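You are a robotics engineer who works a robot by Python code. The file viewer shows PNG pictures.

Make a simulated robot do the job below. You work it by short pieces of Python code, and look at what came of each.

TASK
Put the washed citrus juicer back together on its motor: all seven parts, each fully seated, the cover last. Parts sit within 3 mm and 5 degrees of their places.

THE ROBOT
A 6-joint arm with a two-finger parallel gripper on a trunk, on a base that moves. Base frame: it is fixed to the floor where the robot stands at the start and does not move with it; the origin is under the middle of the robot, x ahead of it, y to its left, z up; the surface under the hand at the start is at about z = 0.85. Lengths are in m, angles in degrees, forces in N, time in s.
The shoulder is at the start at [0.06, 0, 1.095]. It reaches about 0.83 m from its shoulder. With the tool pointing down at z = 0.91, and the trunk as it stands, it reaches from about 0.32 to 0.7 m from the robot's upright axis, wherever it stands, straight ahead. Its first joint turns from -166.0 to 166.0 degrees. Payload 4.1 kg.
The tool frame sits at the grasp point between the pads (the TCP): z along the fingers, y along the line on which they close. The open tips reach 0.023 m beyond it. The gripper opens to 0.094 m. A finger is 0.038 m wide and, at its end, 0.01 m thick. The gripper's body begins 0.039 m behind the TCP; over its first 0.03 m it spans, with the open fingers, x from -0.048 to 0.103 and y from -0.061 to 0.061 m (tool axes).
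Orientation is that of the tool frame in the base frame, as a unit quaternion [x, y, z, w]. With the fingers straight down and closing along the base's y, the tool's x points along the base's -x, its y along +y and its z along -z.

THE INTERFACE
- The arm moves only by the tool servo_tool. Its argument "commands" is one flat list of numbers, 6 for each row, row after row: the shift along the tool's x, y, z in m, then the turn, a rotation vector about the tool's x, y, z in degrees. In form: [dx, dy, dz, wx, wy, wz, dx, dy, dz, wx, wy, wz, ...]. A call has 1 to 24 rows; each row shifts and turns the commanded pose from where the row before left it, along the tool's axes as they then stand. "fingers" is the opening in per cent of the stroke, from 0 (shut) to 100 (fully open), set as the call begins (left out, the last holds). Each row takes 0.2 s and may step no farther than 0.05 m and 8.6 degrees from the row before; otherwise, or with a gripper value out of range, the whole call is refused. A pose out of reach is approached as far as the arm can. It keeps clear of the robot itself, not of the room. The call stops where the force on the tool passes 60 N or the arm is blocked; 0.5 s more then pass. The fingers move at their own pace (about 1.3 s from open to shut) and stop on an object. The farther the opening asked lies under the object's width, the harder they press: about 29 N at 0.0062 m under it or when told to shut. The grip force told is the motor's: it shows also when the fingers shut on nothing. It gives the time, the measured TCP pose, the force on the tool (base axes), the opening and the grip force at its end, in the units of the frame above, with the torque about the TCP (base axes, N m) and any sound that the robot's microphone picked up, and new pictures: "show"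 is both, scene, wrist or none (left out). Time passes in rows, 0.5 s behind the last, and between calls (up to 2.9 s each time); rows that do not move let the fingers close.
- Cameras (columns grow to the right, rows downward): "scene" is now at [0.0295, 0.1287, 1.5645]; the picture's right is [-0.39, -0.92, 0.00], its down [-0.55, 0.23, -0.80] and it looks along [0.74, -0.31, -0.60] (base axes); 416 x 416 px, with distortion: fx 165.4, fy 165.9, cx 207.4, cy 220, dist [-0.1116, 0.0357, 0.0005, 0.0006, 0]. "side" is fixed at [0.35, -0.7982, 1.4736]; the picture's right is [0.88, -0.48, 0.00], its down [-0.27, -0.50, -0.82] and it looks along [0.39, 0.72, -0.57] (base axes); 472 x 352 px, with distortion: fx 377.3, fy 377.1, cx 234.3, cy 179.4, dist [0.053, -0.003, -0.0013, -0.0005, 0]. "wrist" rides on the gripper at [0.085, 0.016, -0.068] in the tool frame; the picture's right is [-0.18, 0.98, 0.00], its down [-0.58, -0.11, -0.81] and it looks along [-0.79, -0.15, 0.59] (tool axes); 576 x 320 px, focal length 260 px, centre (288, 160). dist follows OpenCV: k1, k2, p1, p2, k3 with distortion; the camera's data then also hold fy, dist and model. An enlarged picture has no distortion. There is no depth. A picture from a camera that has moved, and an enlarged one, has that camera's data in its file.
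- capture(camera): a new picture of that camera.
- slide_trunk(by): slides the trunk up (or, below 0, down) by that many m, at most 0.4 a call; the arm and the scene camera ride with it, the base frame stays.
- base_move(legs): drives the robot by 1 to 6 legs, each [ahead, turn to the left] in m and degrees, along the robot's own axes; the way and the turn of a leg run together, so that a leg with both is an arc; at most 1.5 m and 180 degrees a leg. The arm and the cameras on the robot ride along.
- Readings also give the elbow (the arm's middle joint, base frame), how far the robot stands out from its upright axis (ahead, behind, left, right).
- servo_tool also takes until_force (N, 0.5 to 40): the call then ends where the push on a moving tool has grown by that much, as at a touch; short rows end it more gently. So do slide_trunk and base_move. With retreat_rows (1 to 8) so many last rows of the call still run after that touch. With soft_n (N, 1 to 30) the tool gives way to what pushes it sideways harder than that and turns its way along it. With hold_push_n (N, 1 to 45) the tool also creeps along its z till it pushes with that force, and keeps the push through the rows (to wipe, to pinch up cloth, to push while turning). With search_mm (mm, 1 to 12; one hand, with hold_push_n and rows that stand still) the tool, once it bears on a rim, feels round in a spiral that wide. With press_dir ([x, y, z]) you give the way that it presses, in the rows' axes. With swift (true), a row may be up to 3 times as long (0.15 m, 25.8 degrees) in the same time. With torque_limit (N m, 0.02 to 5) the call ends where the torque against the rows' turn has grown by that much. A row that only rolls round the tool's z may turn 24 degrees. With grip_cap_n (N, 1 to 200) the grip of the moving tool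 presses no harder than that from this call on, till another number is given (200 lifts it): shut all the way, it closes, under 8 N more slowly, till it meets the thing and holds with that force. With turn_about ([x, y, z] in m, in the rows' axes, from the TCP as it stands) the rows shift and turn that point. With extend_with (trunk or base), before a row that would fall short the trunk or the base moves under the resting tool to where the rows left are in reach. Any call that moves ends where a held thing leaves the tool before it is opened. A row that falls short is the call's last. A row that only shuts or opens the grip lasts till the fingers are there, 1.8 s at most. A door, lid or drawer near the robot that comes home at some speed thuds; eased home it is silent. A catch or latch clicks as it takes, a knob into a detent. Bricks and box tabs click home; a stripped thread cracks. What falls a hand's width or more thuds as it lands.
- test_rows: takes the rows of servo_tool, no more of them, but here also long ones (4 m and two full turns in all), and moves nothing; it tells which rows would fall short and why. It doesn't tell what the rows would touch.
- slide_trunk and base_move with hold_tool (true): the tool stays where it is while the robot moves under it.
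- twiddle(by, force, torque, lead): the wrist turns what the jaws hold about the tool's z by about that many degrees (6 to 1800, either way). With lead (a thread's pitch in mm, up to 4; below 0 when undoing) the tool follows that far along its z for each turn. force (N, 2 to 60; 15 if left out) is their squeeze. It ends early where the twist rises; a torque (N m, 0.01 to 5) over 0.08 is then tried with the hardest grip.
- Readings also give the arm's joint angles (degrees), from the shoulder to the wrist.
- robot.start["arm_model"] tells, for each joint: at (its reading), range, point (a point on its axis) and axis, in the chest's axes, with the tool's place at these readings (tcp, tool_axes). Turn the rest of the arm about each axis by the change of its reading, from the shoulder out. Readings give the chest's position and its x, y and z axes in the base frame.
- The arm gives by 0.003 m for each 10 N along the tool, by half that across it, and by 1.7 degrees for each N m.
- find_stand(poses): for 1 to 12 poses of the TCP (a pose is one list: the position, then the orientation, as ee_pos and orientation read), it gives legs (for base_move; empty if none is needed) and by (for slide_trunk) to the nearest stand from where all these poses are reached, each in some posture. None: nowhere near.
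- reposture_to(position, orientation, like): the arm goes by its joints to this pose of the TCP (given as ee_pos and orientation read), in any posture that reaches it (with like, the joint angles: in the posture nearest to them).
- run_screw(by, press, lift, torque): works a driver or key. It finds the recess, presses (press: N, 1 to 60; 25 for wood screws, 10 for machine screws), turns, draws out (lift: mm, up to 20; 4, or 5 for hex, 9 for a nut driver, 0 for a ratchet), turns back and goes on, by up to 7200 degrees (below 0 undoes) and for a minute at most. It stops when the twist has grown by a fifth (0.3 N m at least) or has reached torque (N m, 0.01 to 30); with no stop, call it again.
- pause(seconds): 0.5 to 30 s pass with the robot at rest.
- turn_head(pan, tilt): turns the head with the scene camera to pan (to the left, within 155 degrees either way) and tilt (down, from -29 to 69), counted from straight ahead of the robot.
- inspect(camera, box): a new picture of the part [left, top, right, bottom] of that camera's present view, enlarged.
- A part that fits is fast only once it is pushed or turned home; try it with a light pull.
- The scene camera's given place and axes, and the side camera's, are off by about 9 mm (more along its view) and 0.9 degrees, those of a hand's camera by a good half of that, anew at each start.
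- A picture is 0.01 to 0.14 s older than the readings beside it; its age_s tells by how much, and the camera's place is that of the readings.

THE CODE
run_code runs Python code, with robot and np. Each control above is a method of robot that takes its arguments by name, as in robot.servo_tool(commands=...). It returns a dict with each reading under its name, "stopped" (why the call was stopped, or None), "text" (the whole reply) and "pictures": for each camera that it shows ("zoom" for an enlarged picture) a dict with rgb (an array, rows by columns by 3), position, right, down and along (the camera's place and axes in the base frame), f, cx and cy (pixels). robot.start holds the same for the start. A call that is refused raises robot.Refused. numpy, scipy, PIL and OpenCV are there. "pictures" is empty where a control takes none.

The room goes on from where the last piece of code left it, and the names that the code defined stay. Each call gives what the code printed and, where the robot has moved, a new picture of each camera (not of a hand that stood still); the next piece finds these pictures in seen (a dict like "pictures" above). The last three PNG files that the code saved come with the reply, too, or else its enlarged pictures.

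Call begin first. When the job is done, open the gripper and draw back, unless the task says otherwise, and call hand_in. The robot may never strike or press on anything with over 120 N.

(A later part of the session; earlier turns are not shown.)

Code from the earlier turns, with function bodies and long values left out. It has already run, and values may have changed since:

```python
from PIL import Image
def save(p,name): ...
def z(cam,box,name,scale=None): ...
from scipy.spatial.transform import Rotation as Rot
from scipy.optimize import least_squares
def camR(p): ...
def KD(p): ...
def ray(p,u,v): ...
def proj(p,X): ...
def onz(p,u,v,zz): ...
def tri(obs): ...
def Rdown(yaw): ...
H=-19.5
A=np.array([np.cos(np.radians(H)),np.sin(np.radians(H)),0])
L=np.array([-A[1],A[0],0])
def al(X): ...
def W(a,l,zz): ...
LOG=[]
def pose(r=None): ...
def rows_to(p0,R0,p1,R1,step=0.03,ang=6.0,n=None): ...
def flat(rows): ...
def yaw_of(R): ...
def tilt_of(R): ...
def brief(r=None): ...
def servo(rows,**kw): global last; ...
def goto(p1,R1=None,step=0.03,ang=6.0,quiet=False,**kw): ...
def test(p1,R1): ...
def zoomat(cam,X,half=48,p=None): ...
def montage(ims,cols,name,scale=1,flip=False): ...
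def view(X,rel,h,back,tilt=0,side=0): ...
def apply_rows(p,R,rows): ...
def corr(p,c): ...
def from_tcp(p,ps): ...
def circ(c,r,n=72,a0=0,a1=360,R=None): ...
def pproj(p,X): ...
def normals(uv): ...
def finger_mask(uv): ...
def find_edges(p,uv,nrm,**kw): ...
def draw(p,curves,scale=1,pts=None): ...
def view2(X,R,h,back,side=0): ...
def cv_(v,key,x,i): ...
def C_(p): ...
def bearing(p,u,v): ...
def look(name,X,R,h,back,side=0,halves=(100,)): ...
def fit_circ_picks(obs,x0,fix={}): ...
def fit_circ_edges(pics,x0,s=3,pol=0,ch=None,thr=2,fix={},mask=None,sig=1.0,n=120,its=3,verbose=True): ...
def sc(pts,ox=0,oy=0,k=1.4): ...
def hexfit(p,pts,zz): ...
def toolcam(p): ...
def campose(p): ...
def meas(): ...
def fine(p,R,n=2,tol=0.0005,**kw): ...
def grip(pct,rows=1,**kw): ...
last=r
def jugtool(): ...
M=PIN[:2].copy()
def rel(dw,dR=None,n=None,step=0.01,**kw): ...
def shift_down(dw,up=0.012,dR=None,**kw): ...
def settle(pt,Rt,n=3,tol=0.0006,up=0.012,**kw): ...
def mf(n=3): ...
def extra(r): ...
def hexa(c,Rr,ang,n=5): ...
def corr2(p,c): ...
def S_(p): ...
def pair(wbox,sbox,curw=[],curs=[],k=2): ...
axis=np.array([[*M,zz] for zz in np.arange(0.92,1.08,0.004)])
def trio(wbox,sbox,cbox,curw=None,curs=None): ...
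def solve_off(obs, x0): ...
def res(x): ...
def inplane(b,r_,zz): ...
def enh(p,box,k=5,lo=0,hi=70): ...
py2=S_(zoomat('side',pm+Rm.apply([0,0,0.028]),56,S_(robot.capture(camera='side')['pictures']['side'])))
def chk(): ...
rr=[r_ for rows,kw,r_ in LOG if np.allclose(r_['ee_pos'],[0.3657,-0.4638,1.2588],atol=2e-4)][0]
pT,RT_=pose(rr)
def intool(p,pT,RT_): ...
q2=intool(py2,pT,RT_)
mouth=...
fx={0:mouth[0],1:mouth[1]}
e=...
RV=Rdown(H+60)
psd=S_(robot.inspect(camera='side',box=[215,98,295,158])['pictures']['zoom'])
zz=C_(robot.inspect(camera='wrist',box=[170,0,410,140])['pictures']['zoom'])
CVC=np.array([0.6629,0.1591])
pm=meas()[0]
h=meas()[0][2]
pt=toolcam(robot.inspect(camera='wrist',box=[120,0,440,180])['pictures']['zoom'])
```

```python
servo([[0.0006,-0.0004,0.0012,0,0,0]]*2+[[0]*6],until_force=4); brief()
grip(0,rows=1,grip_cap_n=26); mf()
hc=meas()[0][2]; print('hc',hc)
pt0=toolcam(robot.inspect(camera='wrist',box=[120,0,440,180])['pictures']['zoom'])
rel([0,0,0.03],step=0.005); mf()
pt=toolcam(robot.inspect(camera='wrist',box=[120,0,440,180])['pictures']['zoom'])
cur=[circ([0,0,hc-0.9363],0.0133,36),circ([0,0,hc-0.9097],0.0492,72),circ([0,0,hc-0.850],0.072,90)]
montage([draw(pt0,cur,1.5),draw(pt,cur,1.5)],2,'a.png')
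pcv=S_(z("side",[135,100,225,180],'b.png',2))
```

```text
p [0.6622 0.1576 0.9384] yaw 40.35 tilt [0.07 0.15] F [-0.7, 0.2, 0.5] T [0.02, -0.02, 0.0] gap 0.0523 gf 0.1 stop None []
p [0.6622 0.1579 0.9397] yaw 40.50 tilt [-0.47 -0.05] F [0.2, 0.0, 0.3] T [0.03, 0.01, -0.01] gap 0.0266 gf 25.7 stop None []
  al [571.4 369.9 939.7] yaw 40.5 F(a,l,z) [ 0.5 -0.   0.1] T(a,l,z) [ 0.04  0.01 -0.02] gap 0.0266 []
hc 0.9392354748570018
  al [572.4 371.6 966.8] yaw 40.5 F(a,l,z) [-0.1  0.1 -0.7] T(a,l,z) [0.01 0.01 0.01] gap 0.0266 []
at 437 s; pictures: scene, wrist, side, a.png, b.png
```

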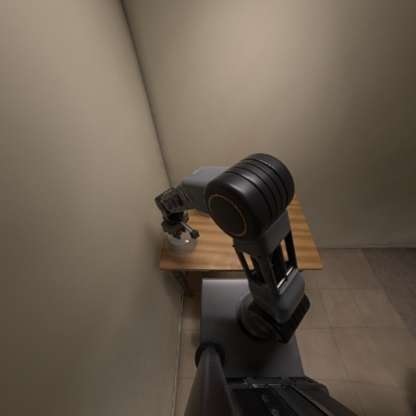

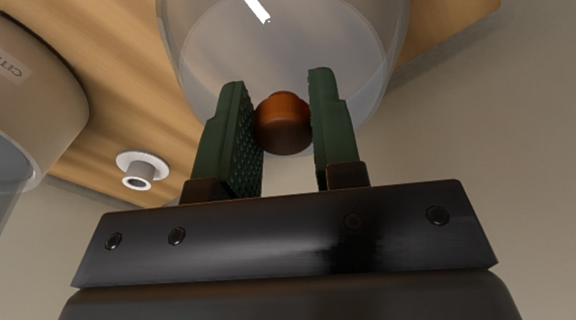

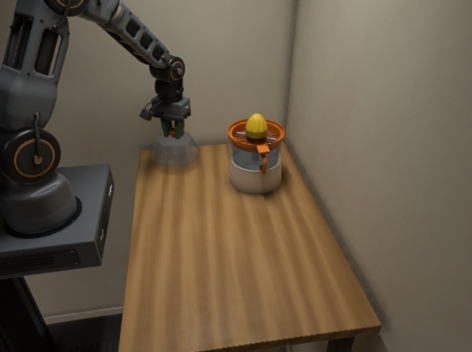

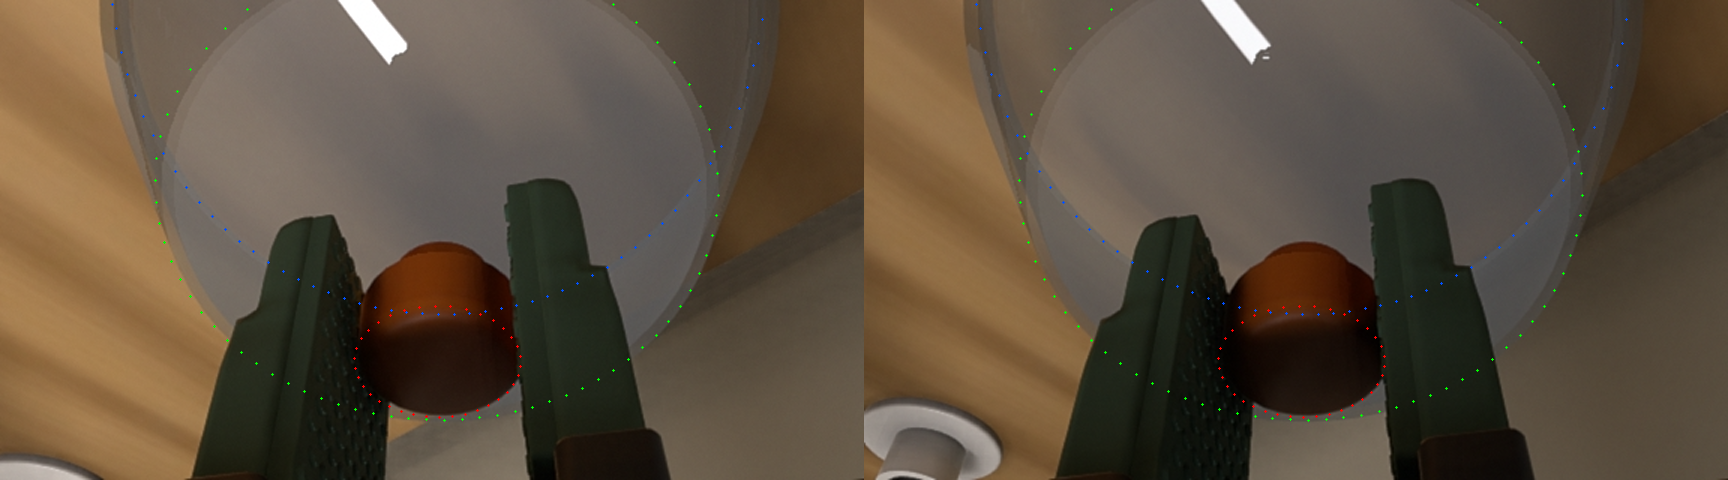

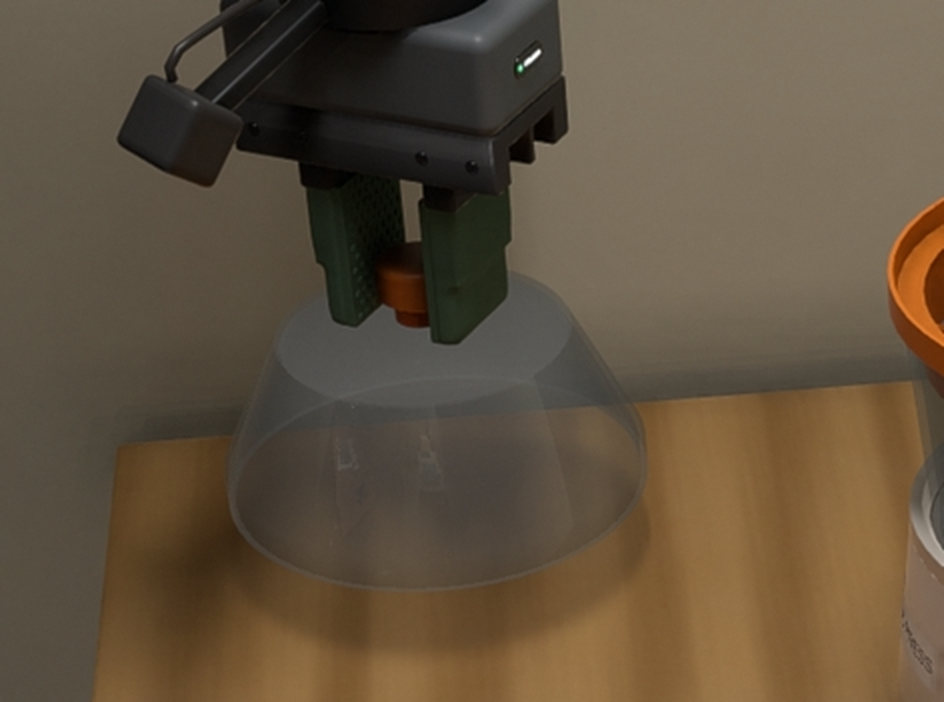

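```python
goto([0.655,0.135,1.06],RV,step=0.02,quiet=True)
goto([0.665,0.10,1.175],RV,step=0.02,quiet=True)
RC=Rdown(20); MC=M-0.0006*A[:2]+0.0003*L[:2]
goto([*MC,1.175],RC,step=0.02)
goto([*MC,1.13],RC,step=0.008,until_force=3)
f=settle([*MC,1.103],RC,n=1,until_force=3)
def chk2():
    pm,Rm,_=meas(); cb=pm+Rm.apply([0,0,hc-0.850]); print(al(cb)*1000)
    cur=[axis,circ([*MC,cb[2]],0.072,60)]
    return trio([100,0,470,205],[215,86,295,150],[175,148,245,218],cur,cur)
pw,psd,psc=chk2()
```

```text
p [ 0.8251 -0.0342  1.1736] yaw 20.04 tilt [0.09 0.13] F [-0.9, -0.4, -0.7] T [0.02, 0.0, 0.0] gap 0.0266 gf 25.4 stop None []
p [ 0.8242 -0.0321  1.1306] yaw 20.04 tilt [-0.02  0.11] F [0.4, -0.1, -0.2] T [-0.02, 0.02, -0.03] gap 0.0266 gf 25.5 stop None []
 settle err al [-1.6  2.  28.2] deg [ 0.13 -0.06  0.07]
 settle err al [ 1.9 -0.3  0.1] deg [0.16 0.   0.09]
[ 791.6143  242.696  1013.8915]
at 448 s; pictures: scene, wrist, side, a.png, b.png, c.png
```

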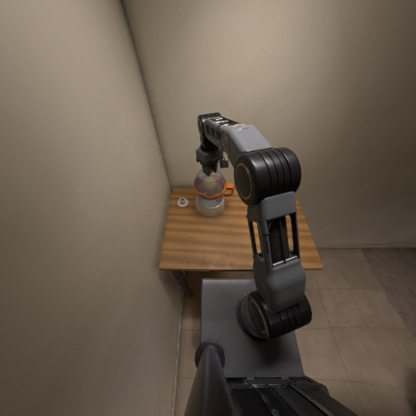

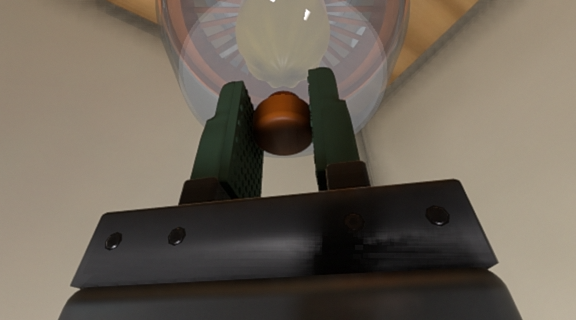

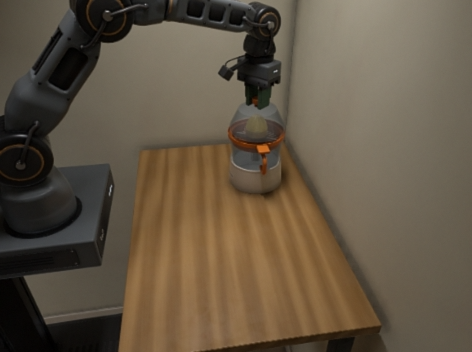

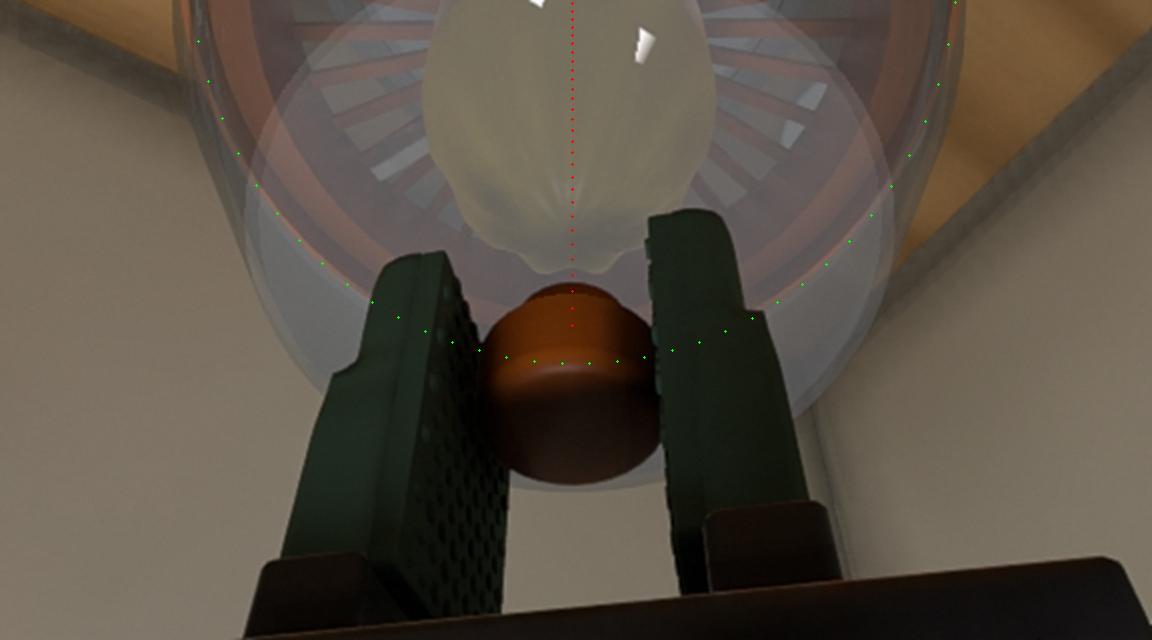

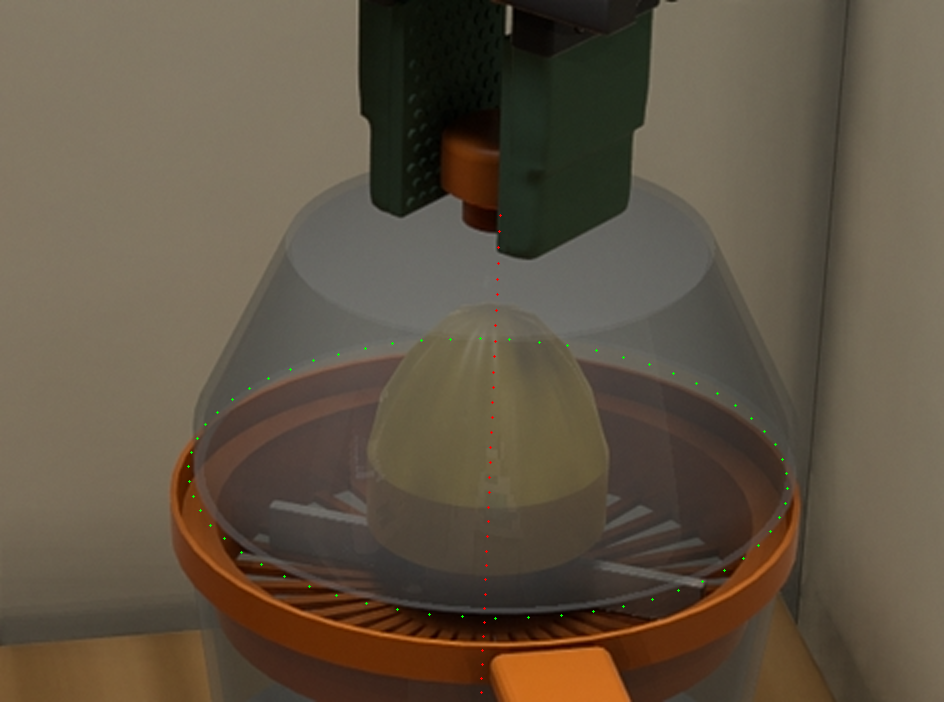

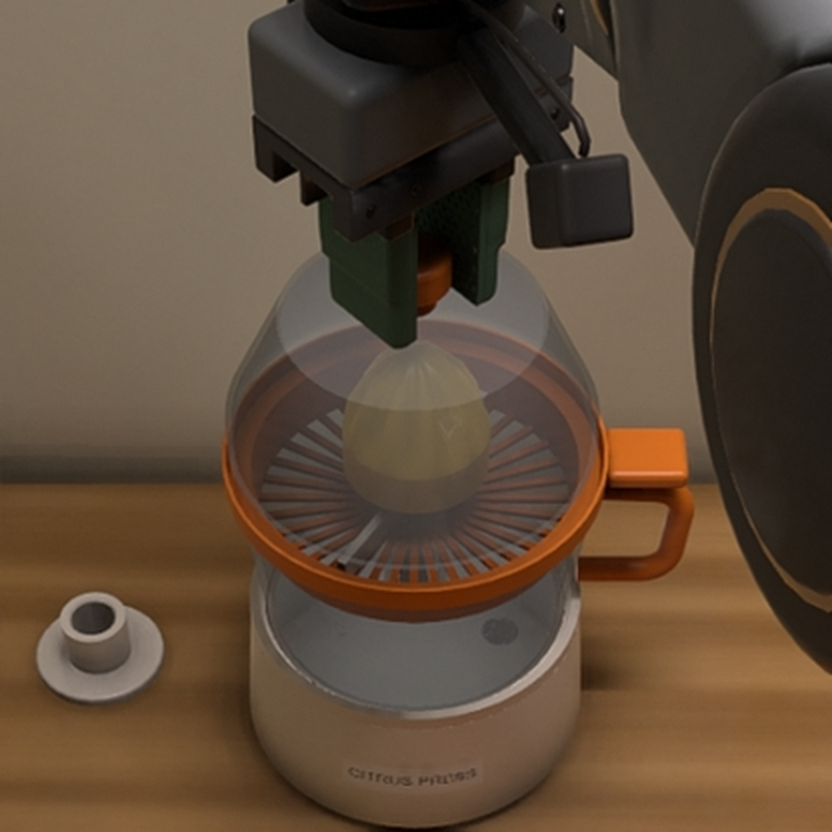

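```python
rel(-0.0012*A+[0,0,-0.003],n=3,until_force=3); print(extra(last)); mf()
pw,psd,psc=chk2()
```

```text
[]
  al [ 790.2  242.7 1099. ] yaw 20.0 F(a,l,z) [ 0.1 -0.  -1.1] T(a,l,z) [ 0.   -0.01  0.01] gap 0.0266 []
[ 790.0756  242.7938 1010.1757]
at 450 s; pictures: scene, wrist, side, a.png, b.png, c.png
```

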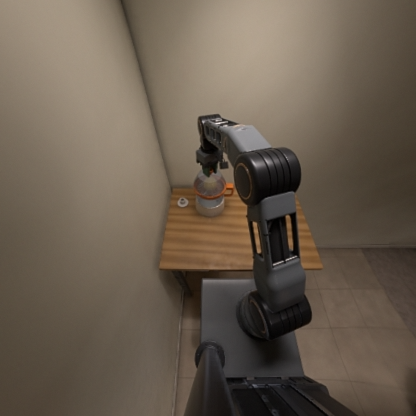

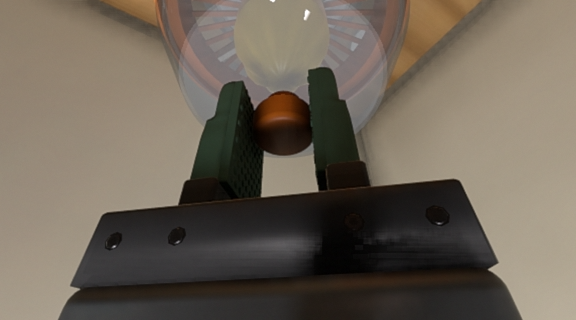

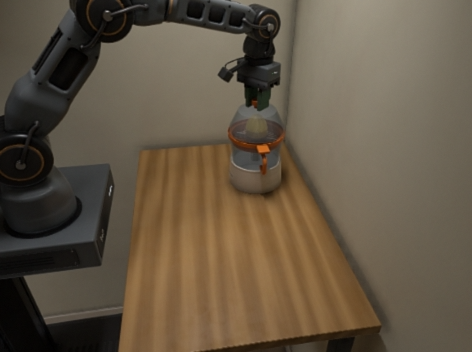

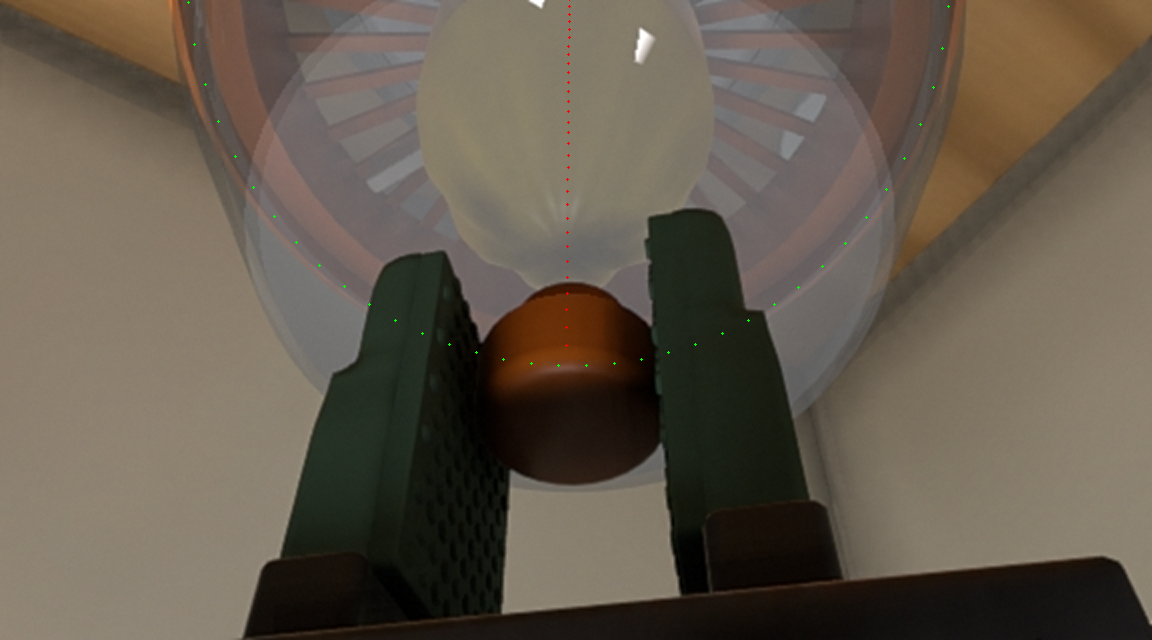

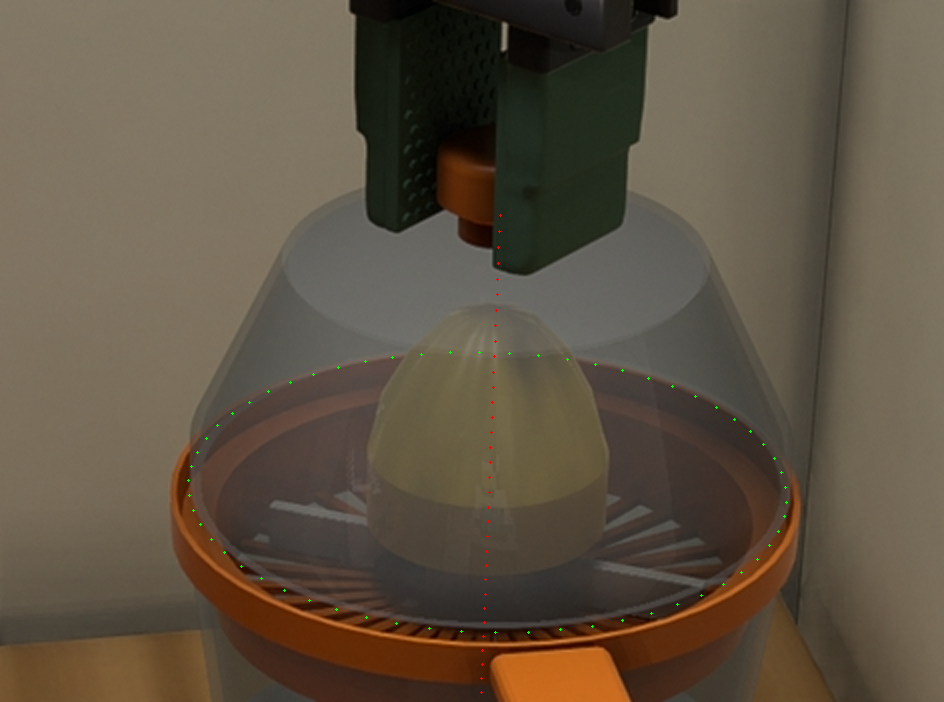

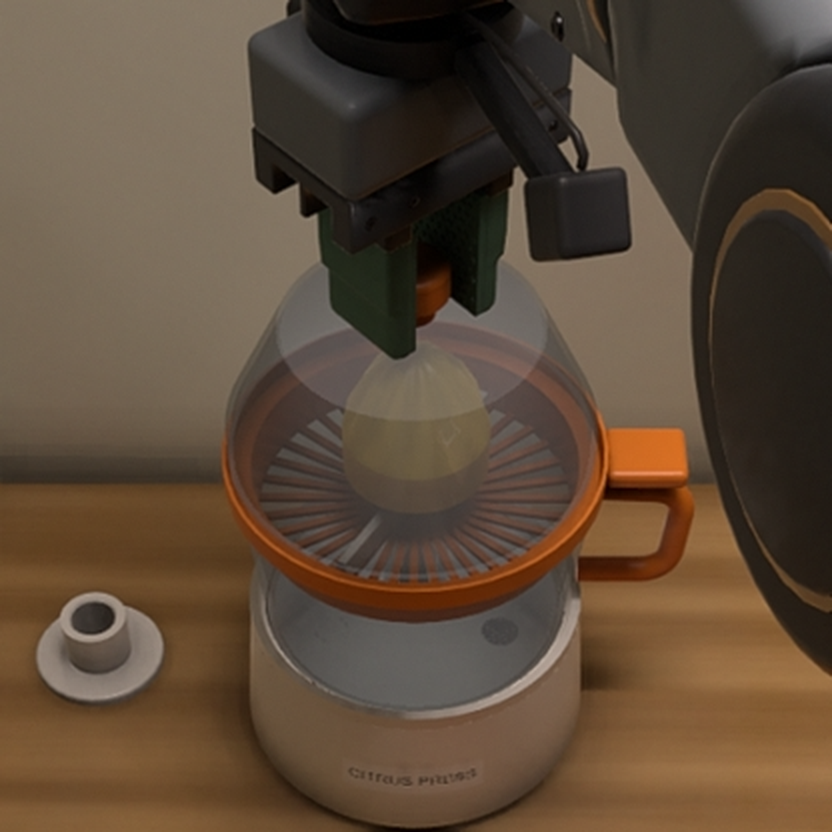

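```python
rel(-0.0004*A-0.0006*L+[0,0,-0.001],n=2,until_force=3); print(extra(last))
rel([0,0,-0.013],n=16,until_force=3); print(extra(last)); mf()
pw,psd,psc=chk2()
```

```text
[]
["stopped in row 14: the force on the tool changed by as much as was asked; the commanded pose now lies on the row's line, as far along as the tool got"]
  al [ 789.1  241.3 1090.1] yaw 20.0 F(a,l,z) [0.1 0.1 0.2] T(a,l,z) [ 0.03  0.04 -0.01] gap 0.0266 []
[ 788.7585  242.348  1001.411 ]
at 454 s; pictures: scene, wrist, side, a.png, b.png, c.png
```

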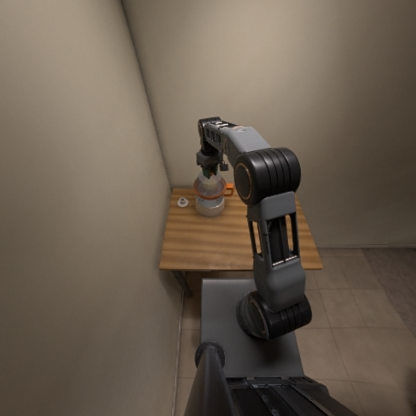

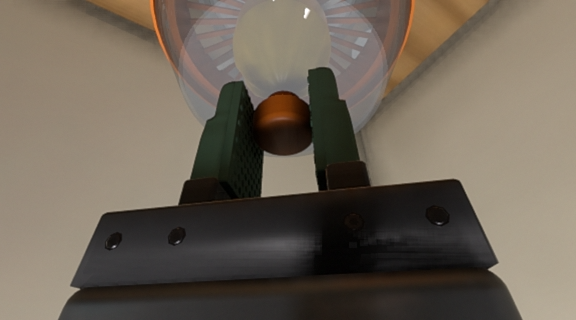

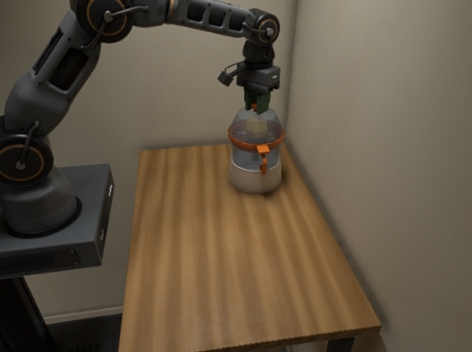

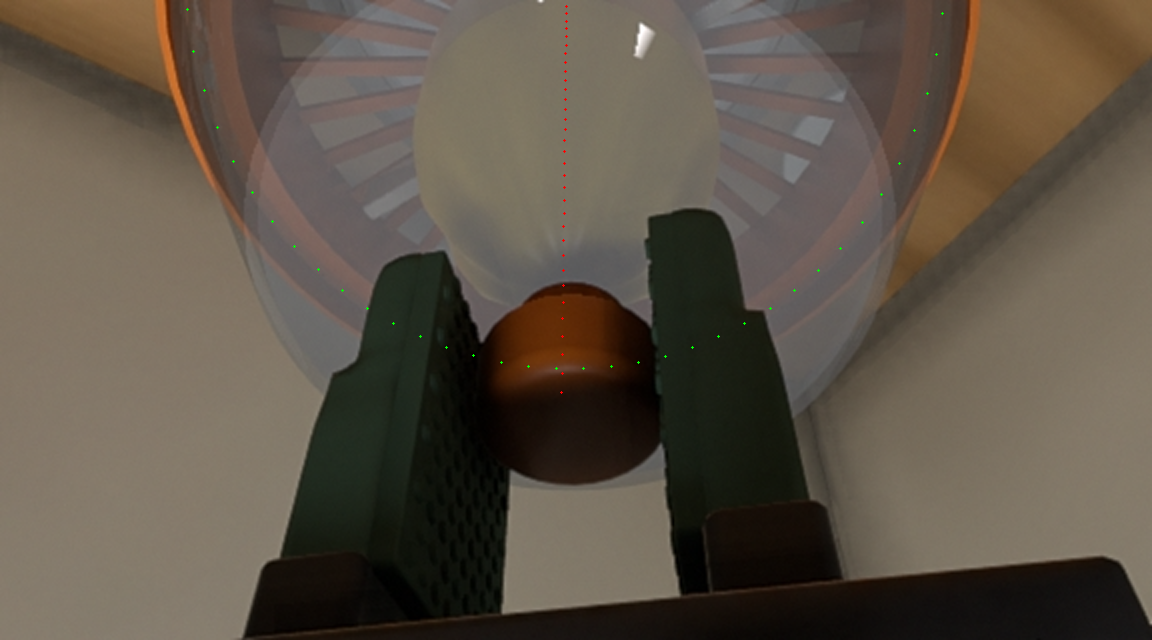

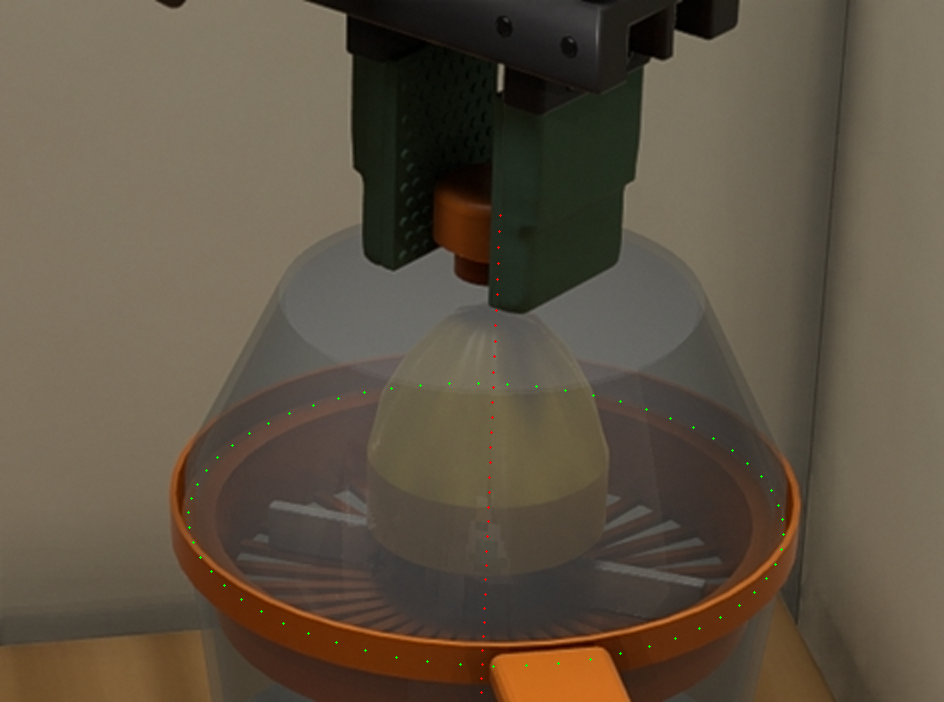

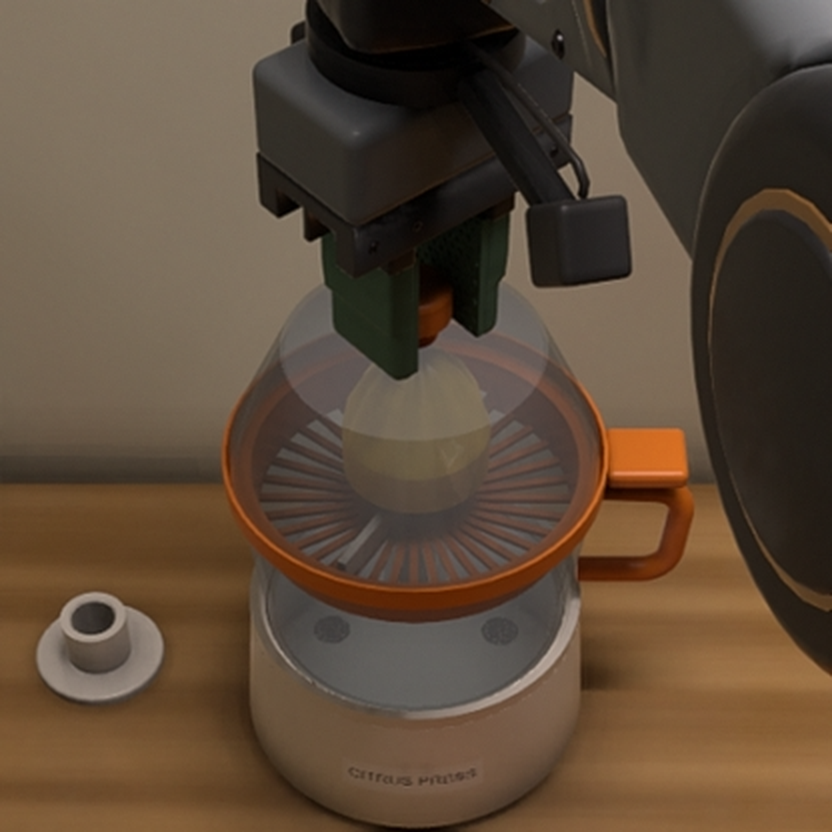

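```python
for i in range(7):
    rel([0,0,-0.0008],n=1); e=extra(last)
    if e: print(e)
    F=mf()
    if F[2]>8: break
for i in range(5):
    rel([0,0,0.001],n=1); F=mf()
    if F[2]<2.5: break
grip(60,rows=2); print(extra(last))
rel([0,0,0.06],step=0.012); brief(); print(extra(last))
goto([0.76,-0.14,1.19],Rdown(55),step=0.02,fingers=100)
psd=S_(robot.inspect(camera='side',box=[190,90,325,200])['pictures']['zoom'])
montage([psd],1,'b.png',2)
psc=z("scene",[172,155,248,231],'c.png',2)
```

```text
al [ 789.1  241.3 1090.1] yaw 20.0 F(a,l,z) [-0.3 -0.2  0.4] T(a,l,z) [0.04 0.03 0.  ] gap 0.0266 []
  al [ 789.1  241.3 1090.1] yaw 20.0 F(a,l,z) [ 0.  -0.5  2.7] T(a,l,z) [ 0.02  0.05 -0.02] gap 0.0266 []
  al [ 789.1  241.3 1090.1] yaw 20.0 F(a,l,z) [ 0.4 -0.   4.4] T(a,l,z) [0.05 0.1  0.01] gap 0.0266 []
  al [ 789.6  241.3 1090.1] yaw 20.0 F(a,l,z) [-1.1 -0.8  4. ] T(a,l,z) [ 0.09  0.06 -0.01] gap 0.0266 []
  al [ 789.7  242.  1089.3] yaw 20.0 F(a,l,z) [-2.2 -0.4  6.5] T(a,l,z) [0.02 0.07 0.01] gap 0.0266 []
  al [ 789.7  242.  1089.3] yaw 20.0 F(a,l,z) [ 0.6 -0.3  8.2] T(a,l,z) [0.07 0.1  0.  ] gap 0.0266 []
  al [ 789.4  242.  1089.3] yaw 19.9 F(a,l,z) [ 2.1 -0.2  7.9] T(a,l,z) [ 0.11  0.08 -0.02] gap 0.0266 []
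  al [ 789.4  242.  1089.3] yaw 19.9 F(a,l,z) [ 0.4 -0.6  4. ] T(a,l,z) [ 0.11 -0.   -0.02] gap 0.0266 []
  al [ 789.4  242.  1089.3] yaw 19.9 F(a,l,z) [-0.1 -0.4  2.7] T(a,l,z) [0.1  0.02 0.03] gap 0.0266 []
  al [ 789.4  242.  1089.3] yaw 20.0 F(a,l,z) [ 0.3 -0.3  2.5] T(a,l,z) [ 0.03 -0.01  0.  ] gap 0.0266 []
p [ 0.8252 -0.0342  1.0893] yaw 20.04 tilt [0. 0.] F [0.6, -0.2, 0.3] T [0.0, 0.0, 0.0] gap 0.0568 gf 0.2 stop None []
[]
p [ 0.8249 -0.0364  1.1487] yaw 20.04 tilt [0.09 0.13] F [0.9, -0.3, 0.5] T [-0.01, 0.02, 0.0] gap 0.0568 gf 0.1 stop None []
[]
p [ 0.7613 -0.1381  1.1909] yaw 55.03 tilt [-0.1  -0.05] F [0.3, -0.8, -0.2] T [-0.01, 0.04, 0.01] gap 0.0935 gf 0.1 stop None []
at 469 s; pictures: scene, wrist, side, b.png, c.png
```

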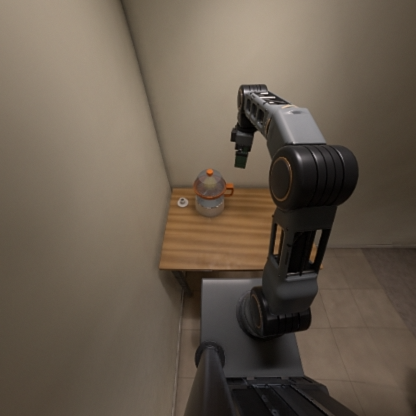

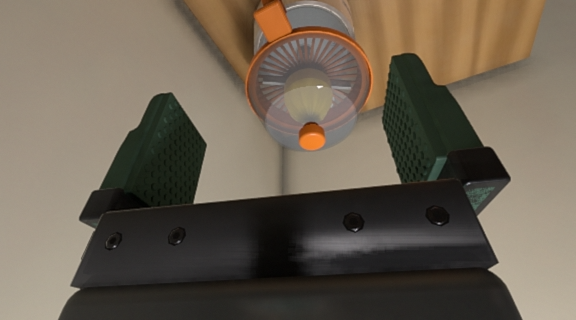

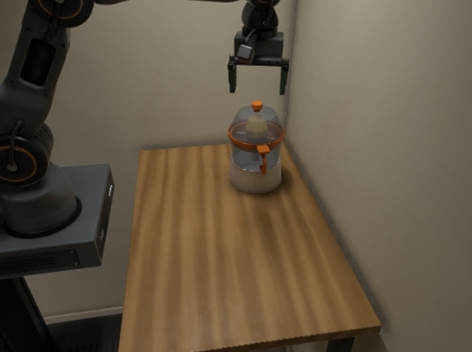

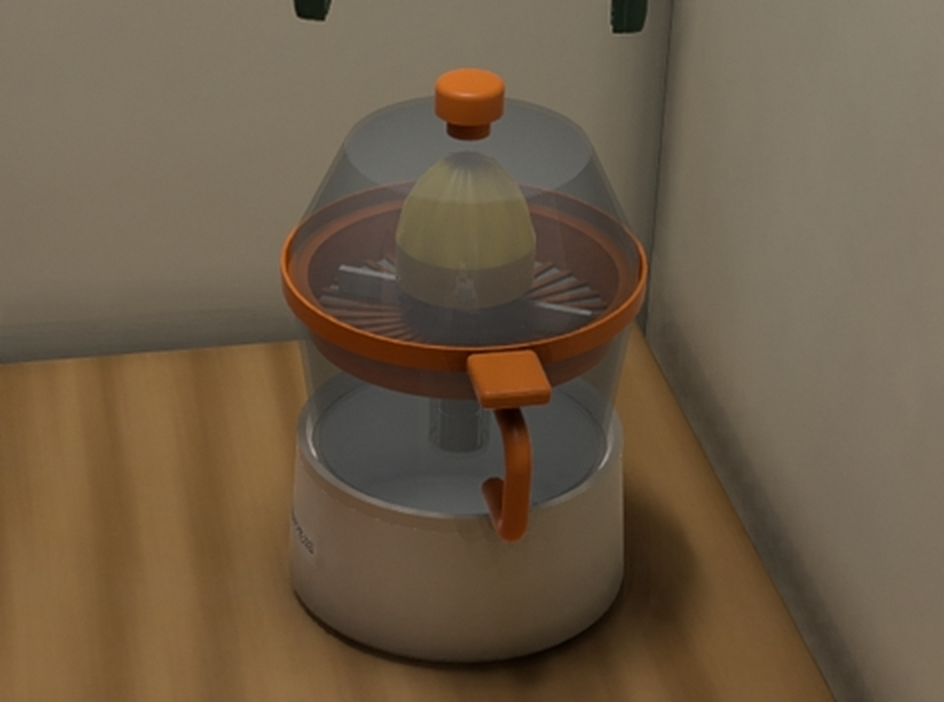

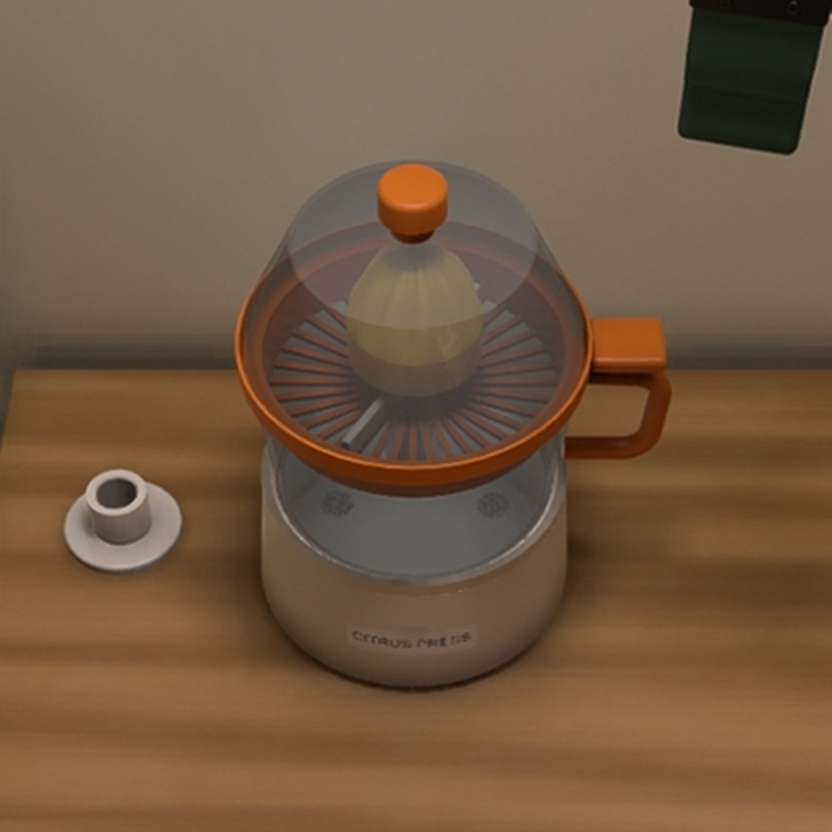

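```python
servo([[0]*6]*2); brief()
def fit_tilt(pics,c0,r,ch=None,pol=0,s=4,thr=3,mask=None,n=180):
    x=np.r_[c0,0,0,r]
    def C(x): return circ(x[:3],x[5],n,R=Rot.from_rotvec([x[3],x[4],0]))
    for it in range(3):
        E=[]
        for p in pics:
            uv=pproj(p,C(x)); nn=normals(uv); m,ok,g=find_edges(p,uv,nn,s=s if it==0 else 2,pol=pol,ch=ch,sig=0.8); ok&=g>thr
            if mask is not None: ok&=mask(p,C(x),uv)
            E.append((m,nn,ok))
        res=lambda x: np.concatenate([np.sum((pproj(p,C(x))-m)*nn,1)[ok] for p,(m,nn,ok) in zip(pics,E)])
        s_=least_squares(res,x,x_scale=1e-3,loss='cauchy',f_scale=0.6); x=s_.x
    return x,len(s_.fun),np.median(abs(s_.fun)),C(x)
pw1=C_(zoomat('wrist',[*M,1.02],150,C_(robot.capture(camera='wrist')['pictures']['wrist'])))
ps1=S_(robot.inspect(camera='side',box=[205,96,309,174])['pictures']['zoom'])
cur=[circ([*M,1.0085],0.0758,90),circ([*M,1.061],0.0492,72),circ([*M,1.0873],0.0133,30),circ([*M,0.9259],0.0705,90),circ([*M,1.0005],0.029,48)]
x_,n_,e_,Cc=fit_tilt([pw1,ps1],[*M,1.061],0.0492,s=4,thr=0.8)
print('cover top: off axis (a,l) mm',np.round(al([*(x_[:2]-M),0])[:2]*1000,1),'z %.4f'%x_[2],'tilt deg',np.round(np.degrees(x_[3:5]),2),'R %.4f'%x_[5],n_,round(e_,2))
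Image.fromarray(draw(pw1,cur,2)).save('a.png'); Image.fromarray(draw(ps1,cur,2)).save('b.png')
goto([0.62,-0.20,1.19],Rdown(H),step=0.025,fingers=100)
last=robot.pause(seconds=3); print(extra(last))
psc=z("scene",[172,155,248,231],'c.png',2)
```

```text
p [ 0.7614 -0.1379  1.1909] yaw 55.03 tilt [-0.1  -0.05] F [1.0, 0.1, 0.1] T [0.01, -0.01, -0.01] gap 0.0935 gf 0.1 stop None []
cover top: off axis (a,l) mm [-0.1  0.9] z 1.0598 tilt deg [ 0.22 -0.06] R 0.0496 310 0.25
p [ 0.6187 -0.2037  1.1908] yaw -19.70 tilt [-0.09  0.13] F [-0.6, -0.4, 0.7] T [0.01, -0.02, -0.03] gap 0.0935 gf 0.1 stop None []
[]
at 476 s; pictures: scene, wrist, side, a.png, b.png, c.png
```

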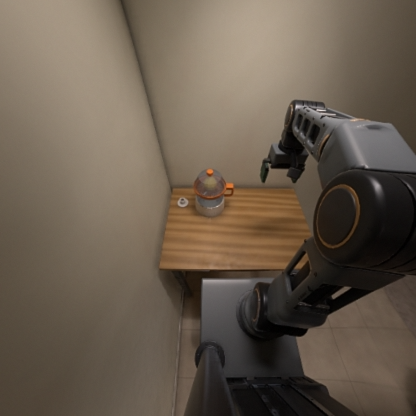

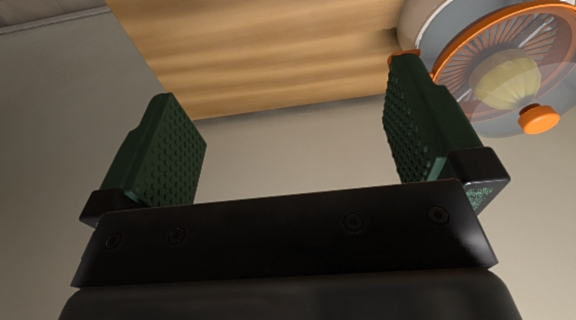

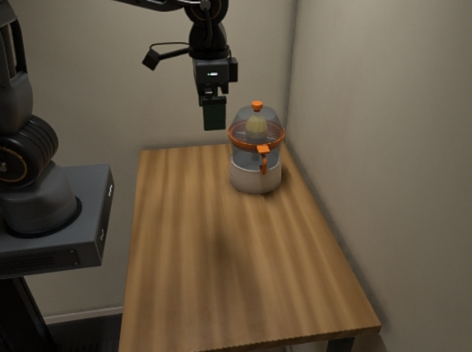

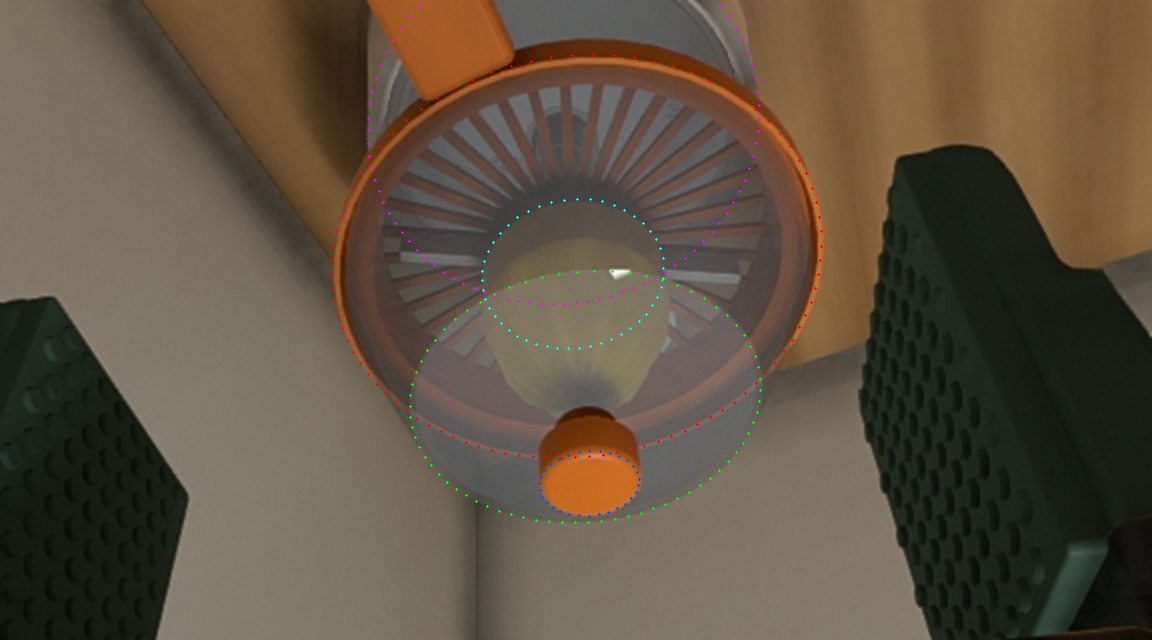

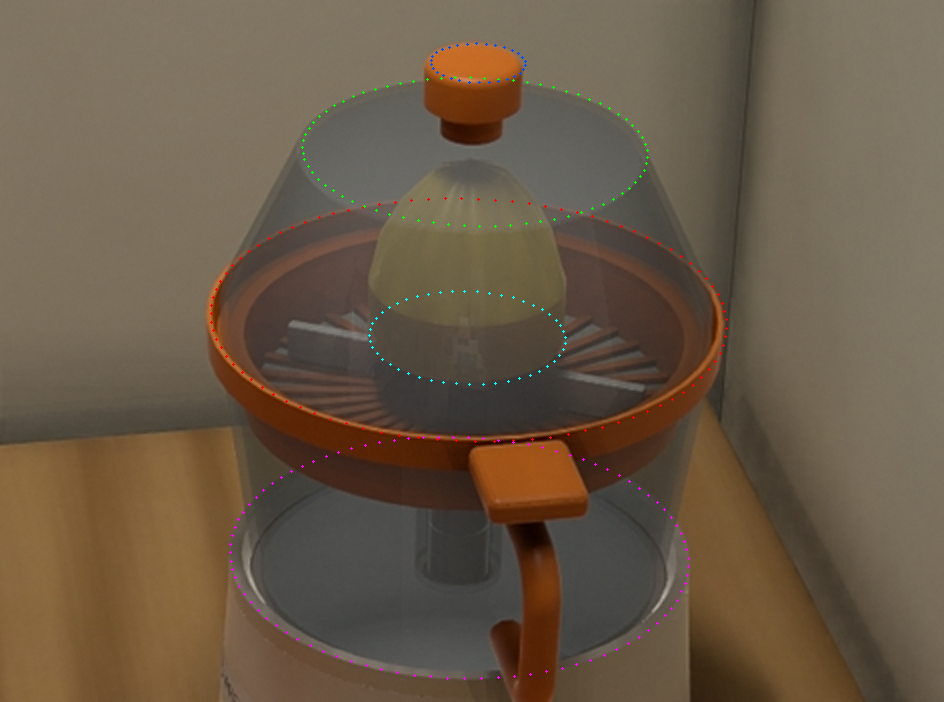

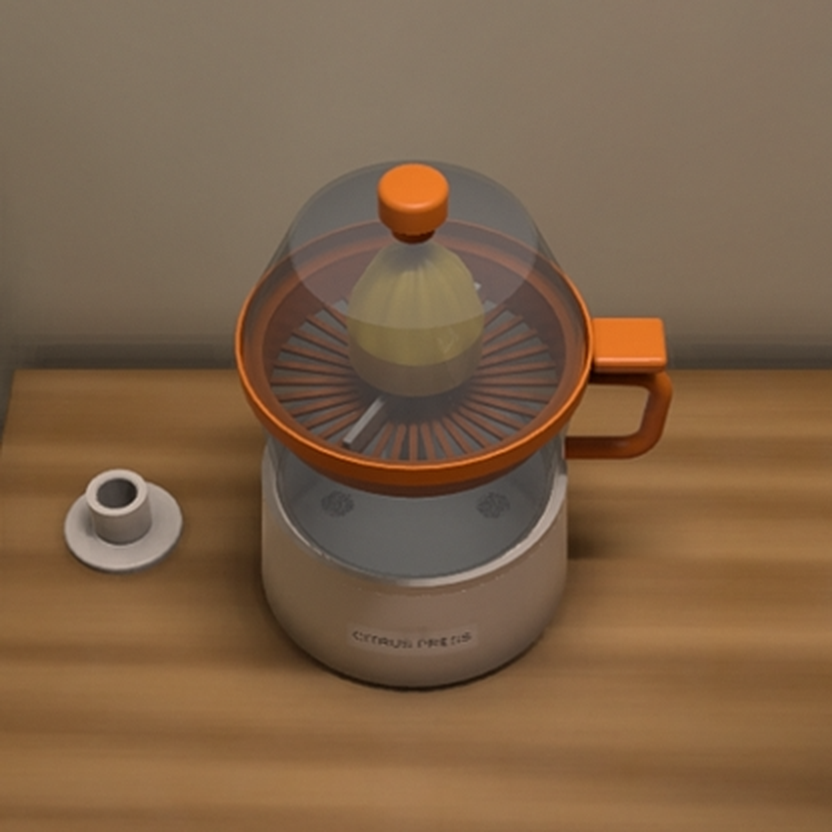

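Request:
hand_in()

```text
Handed in.
```

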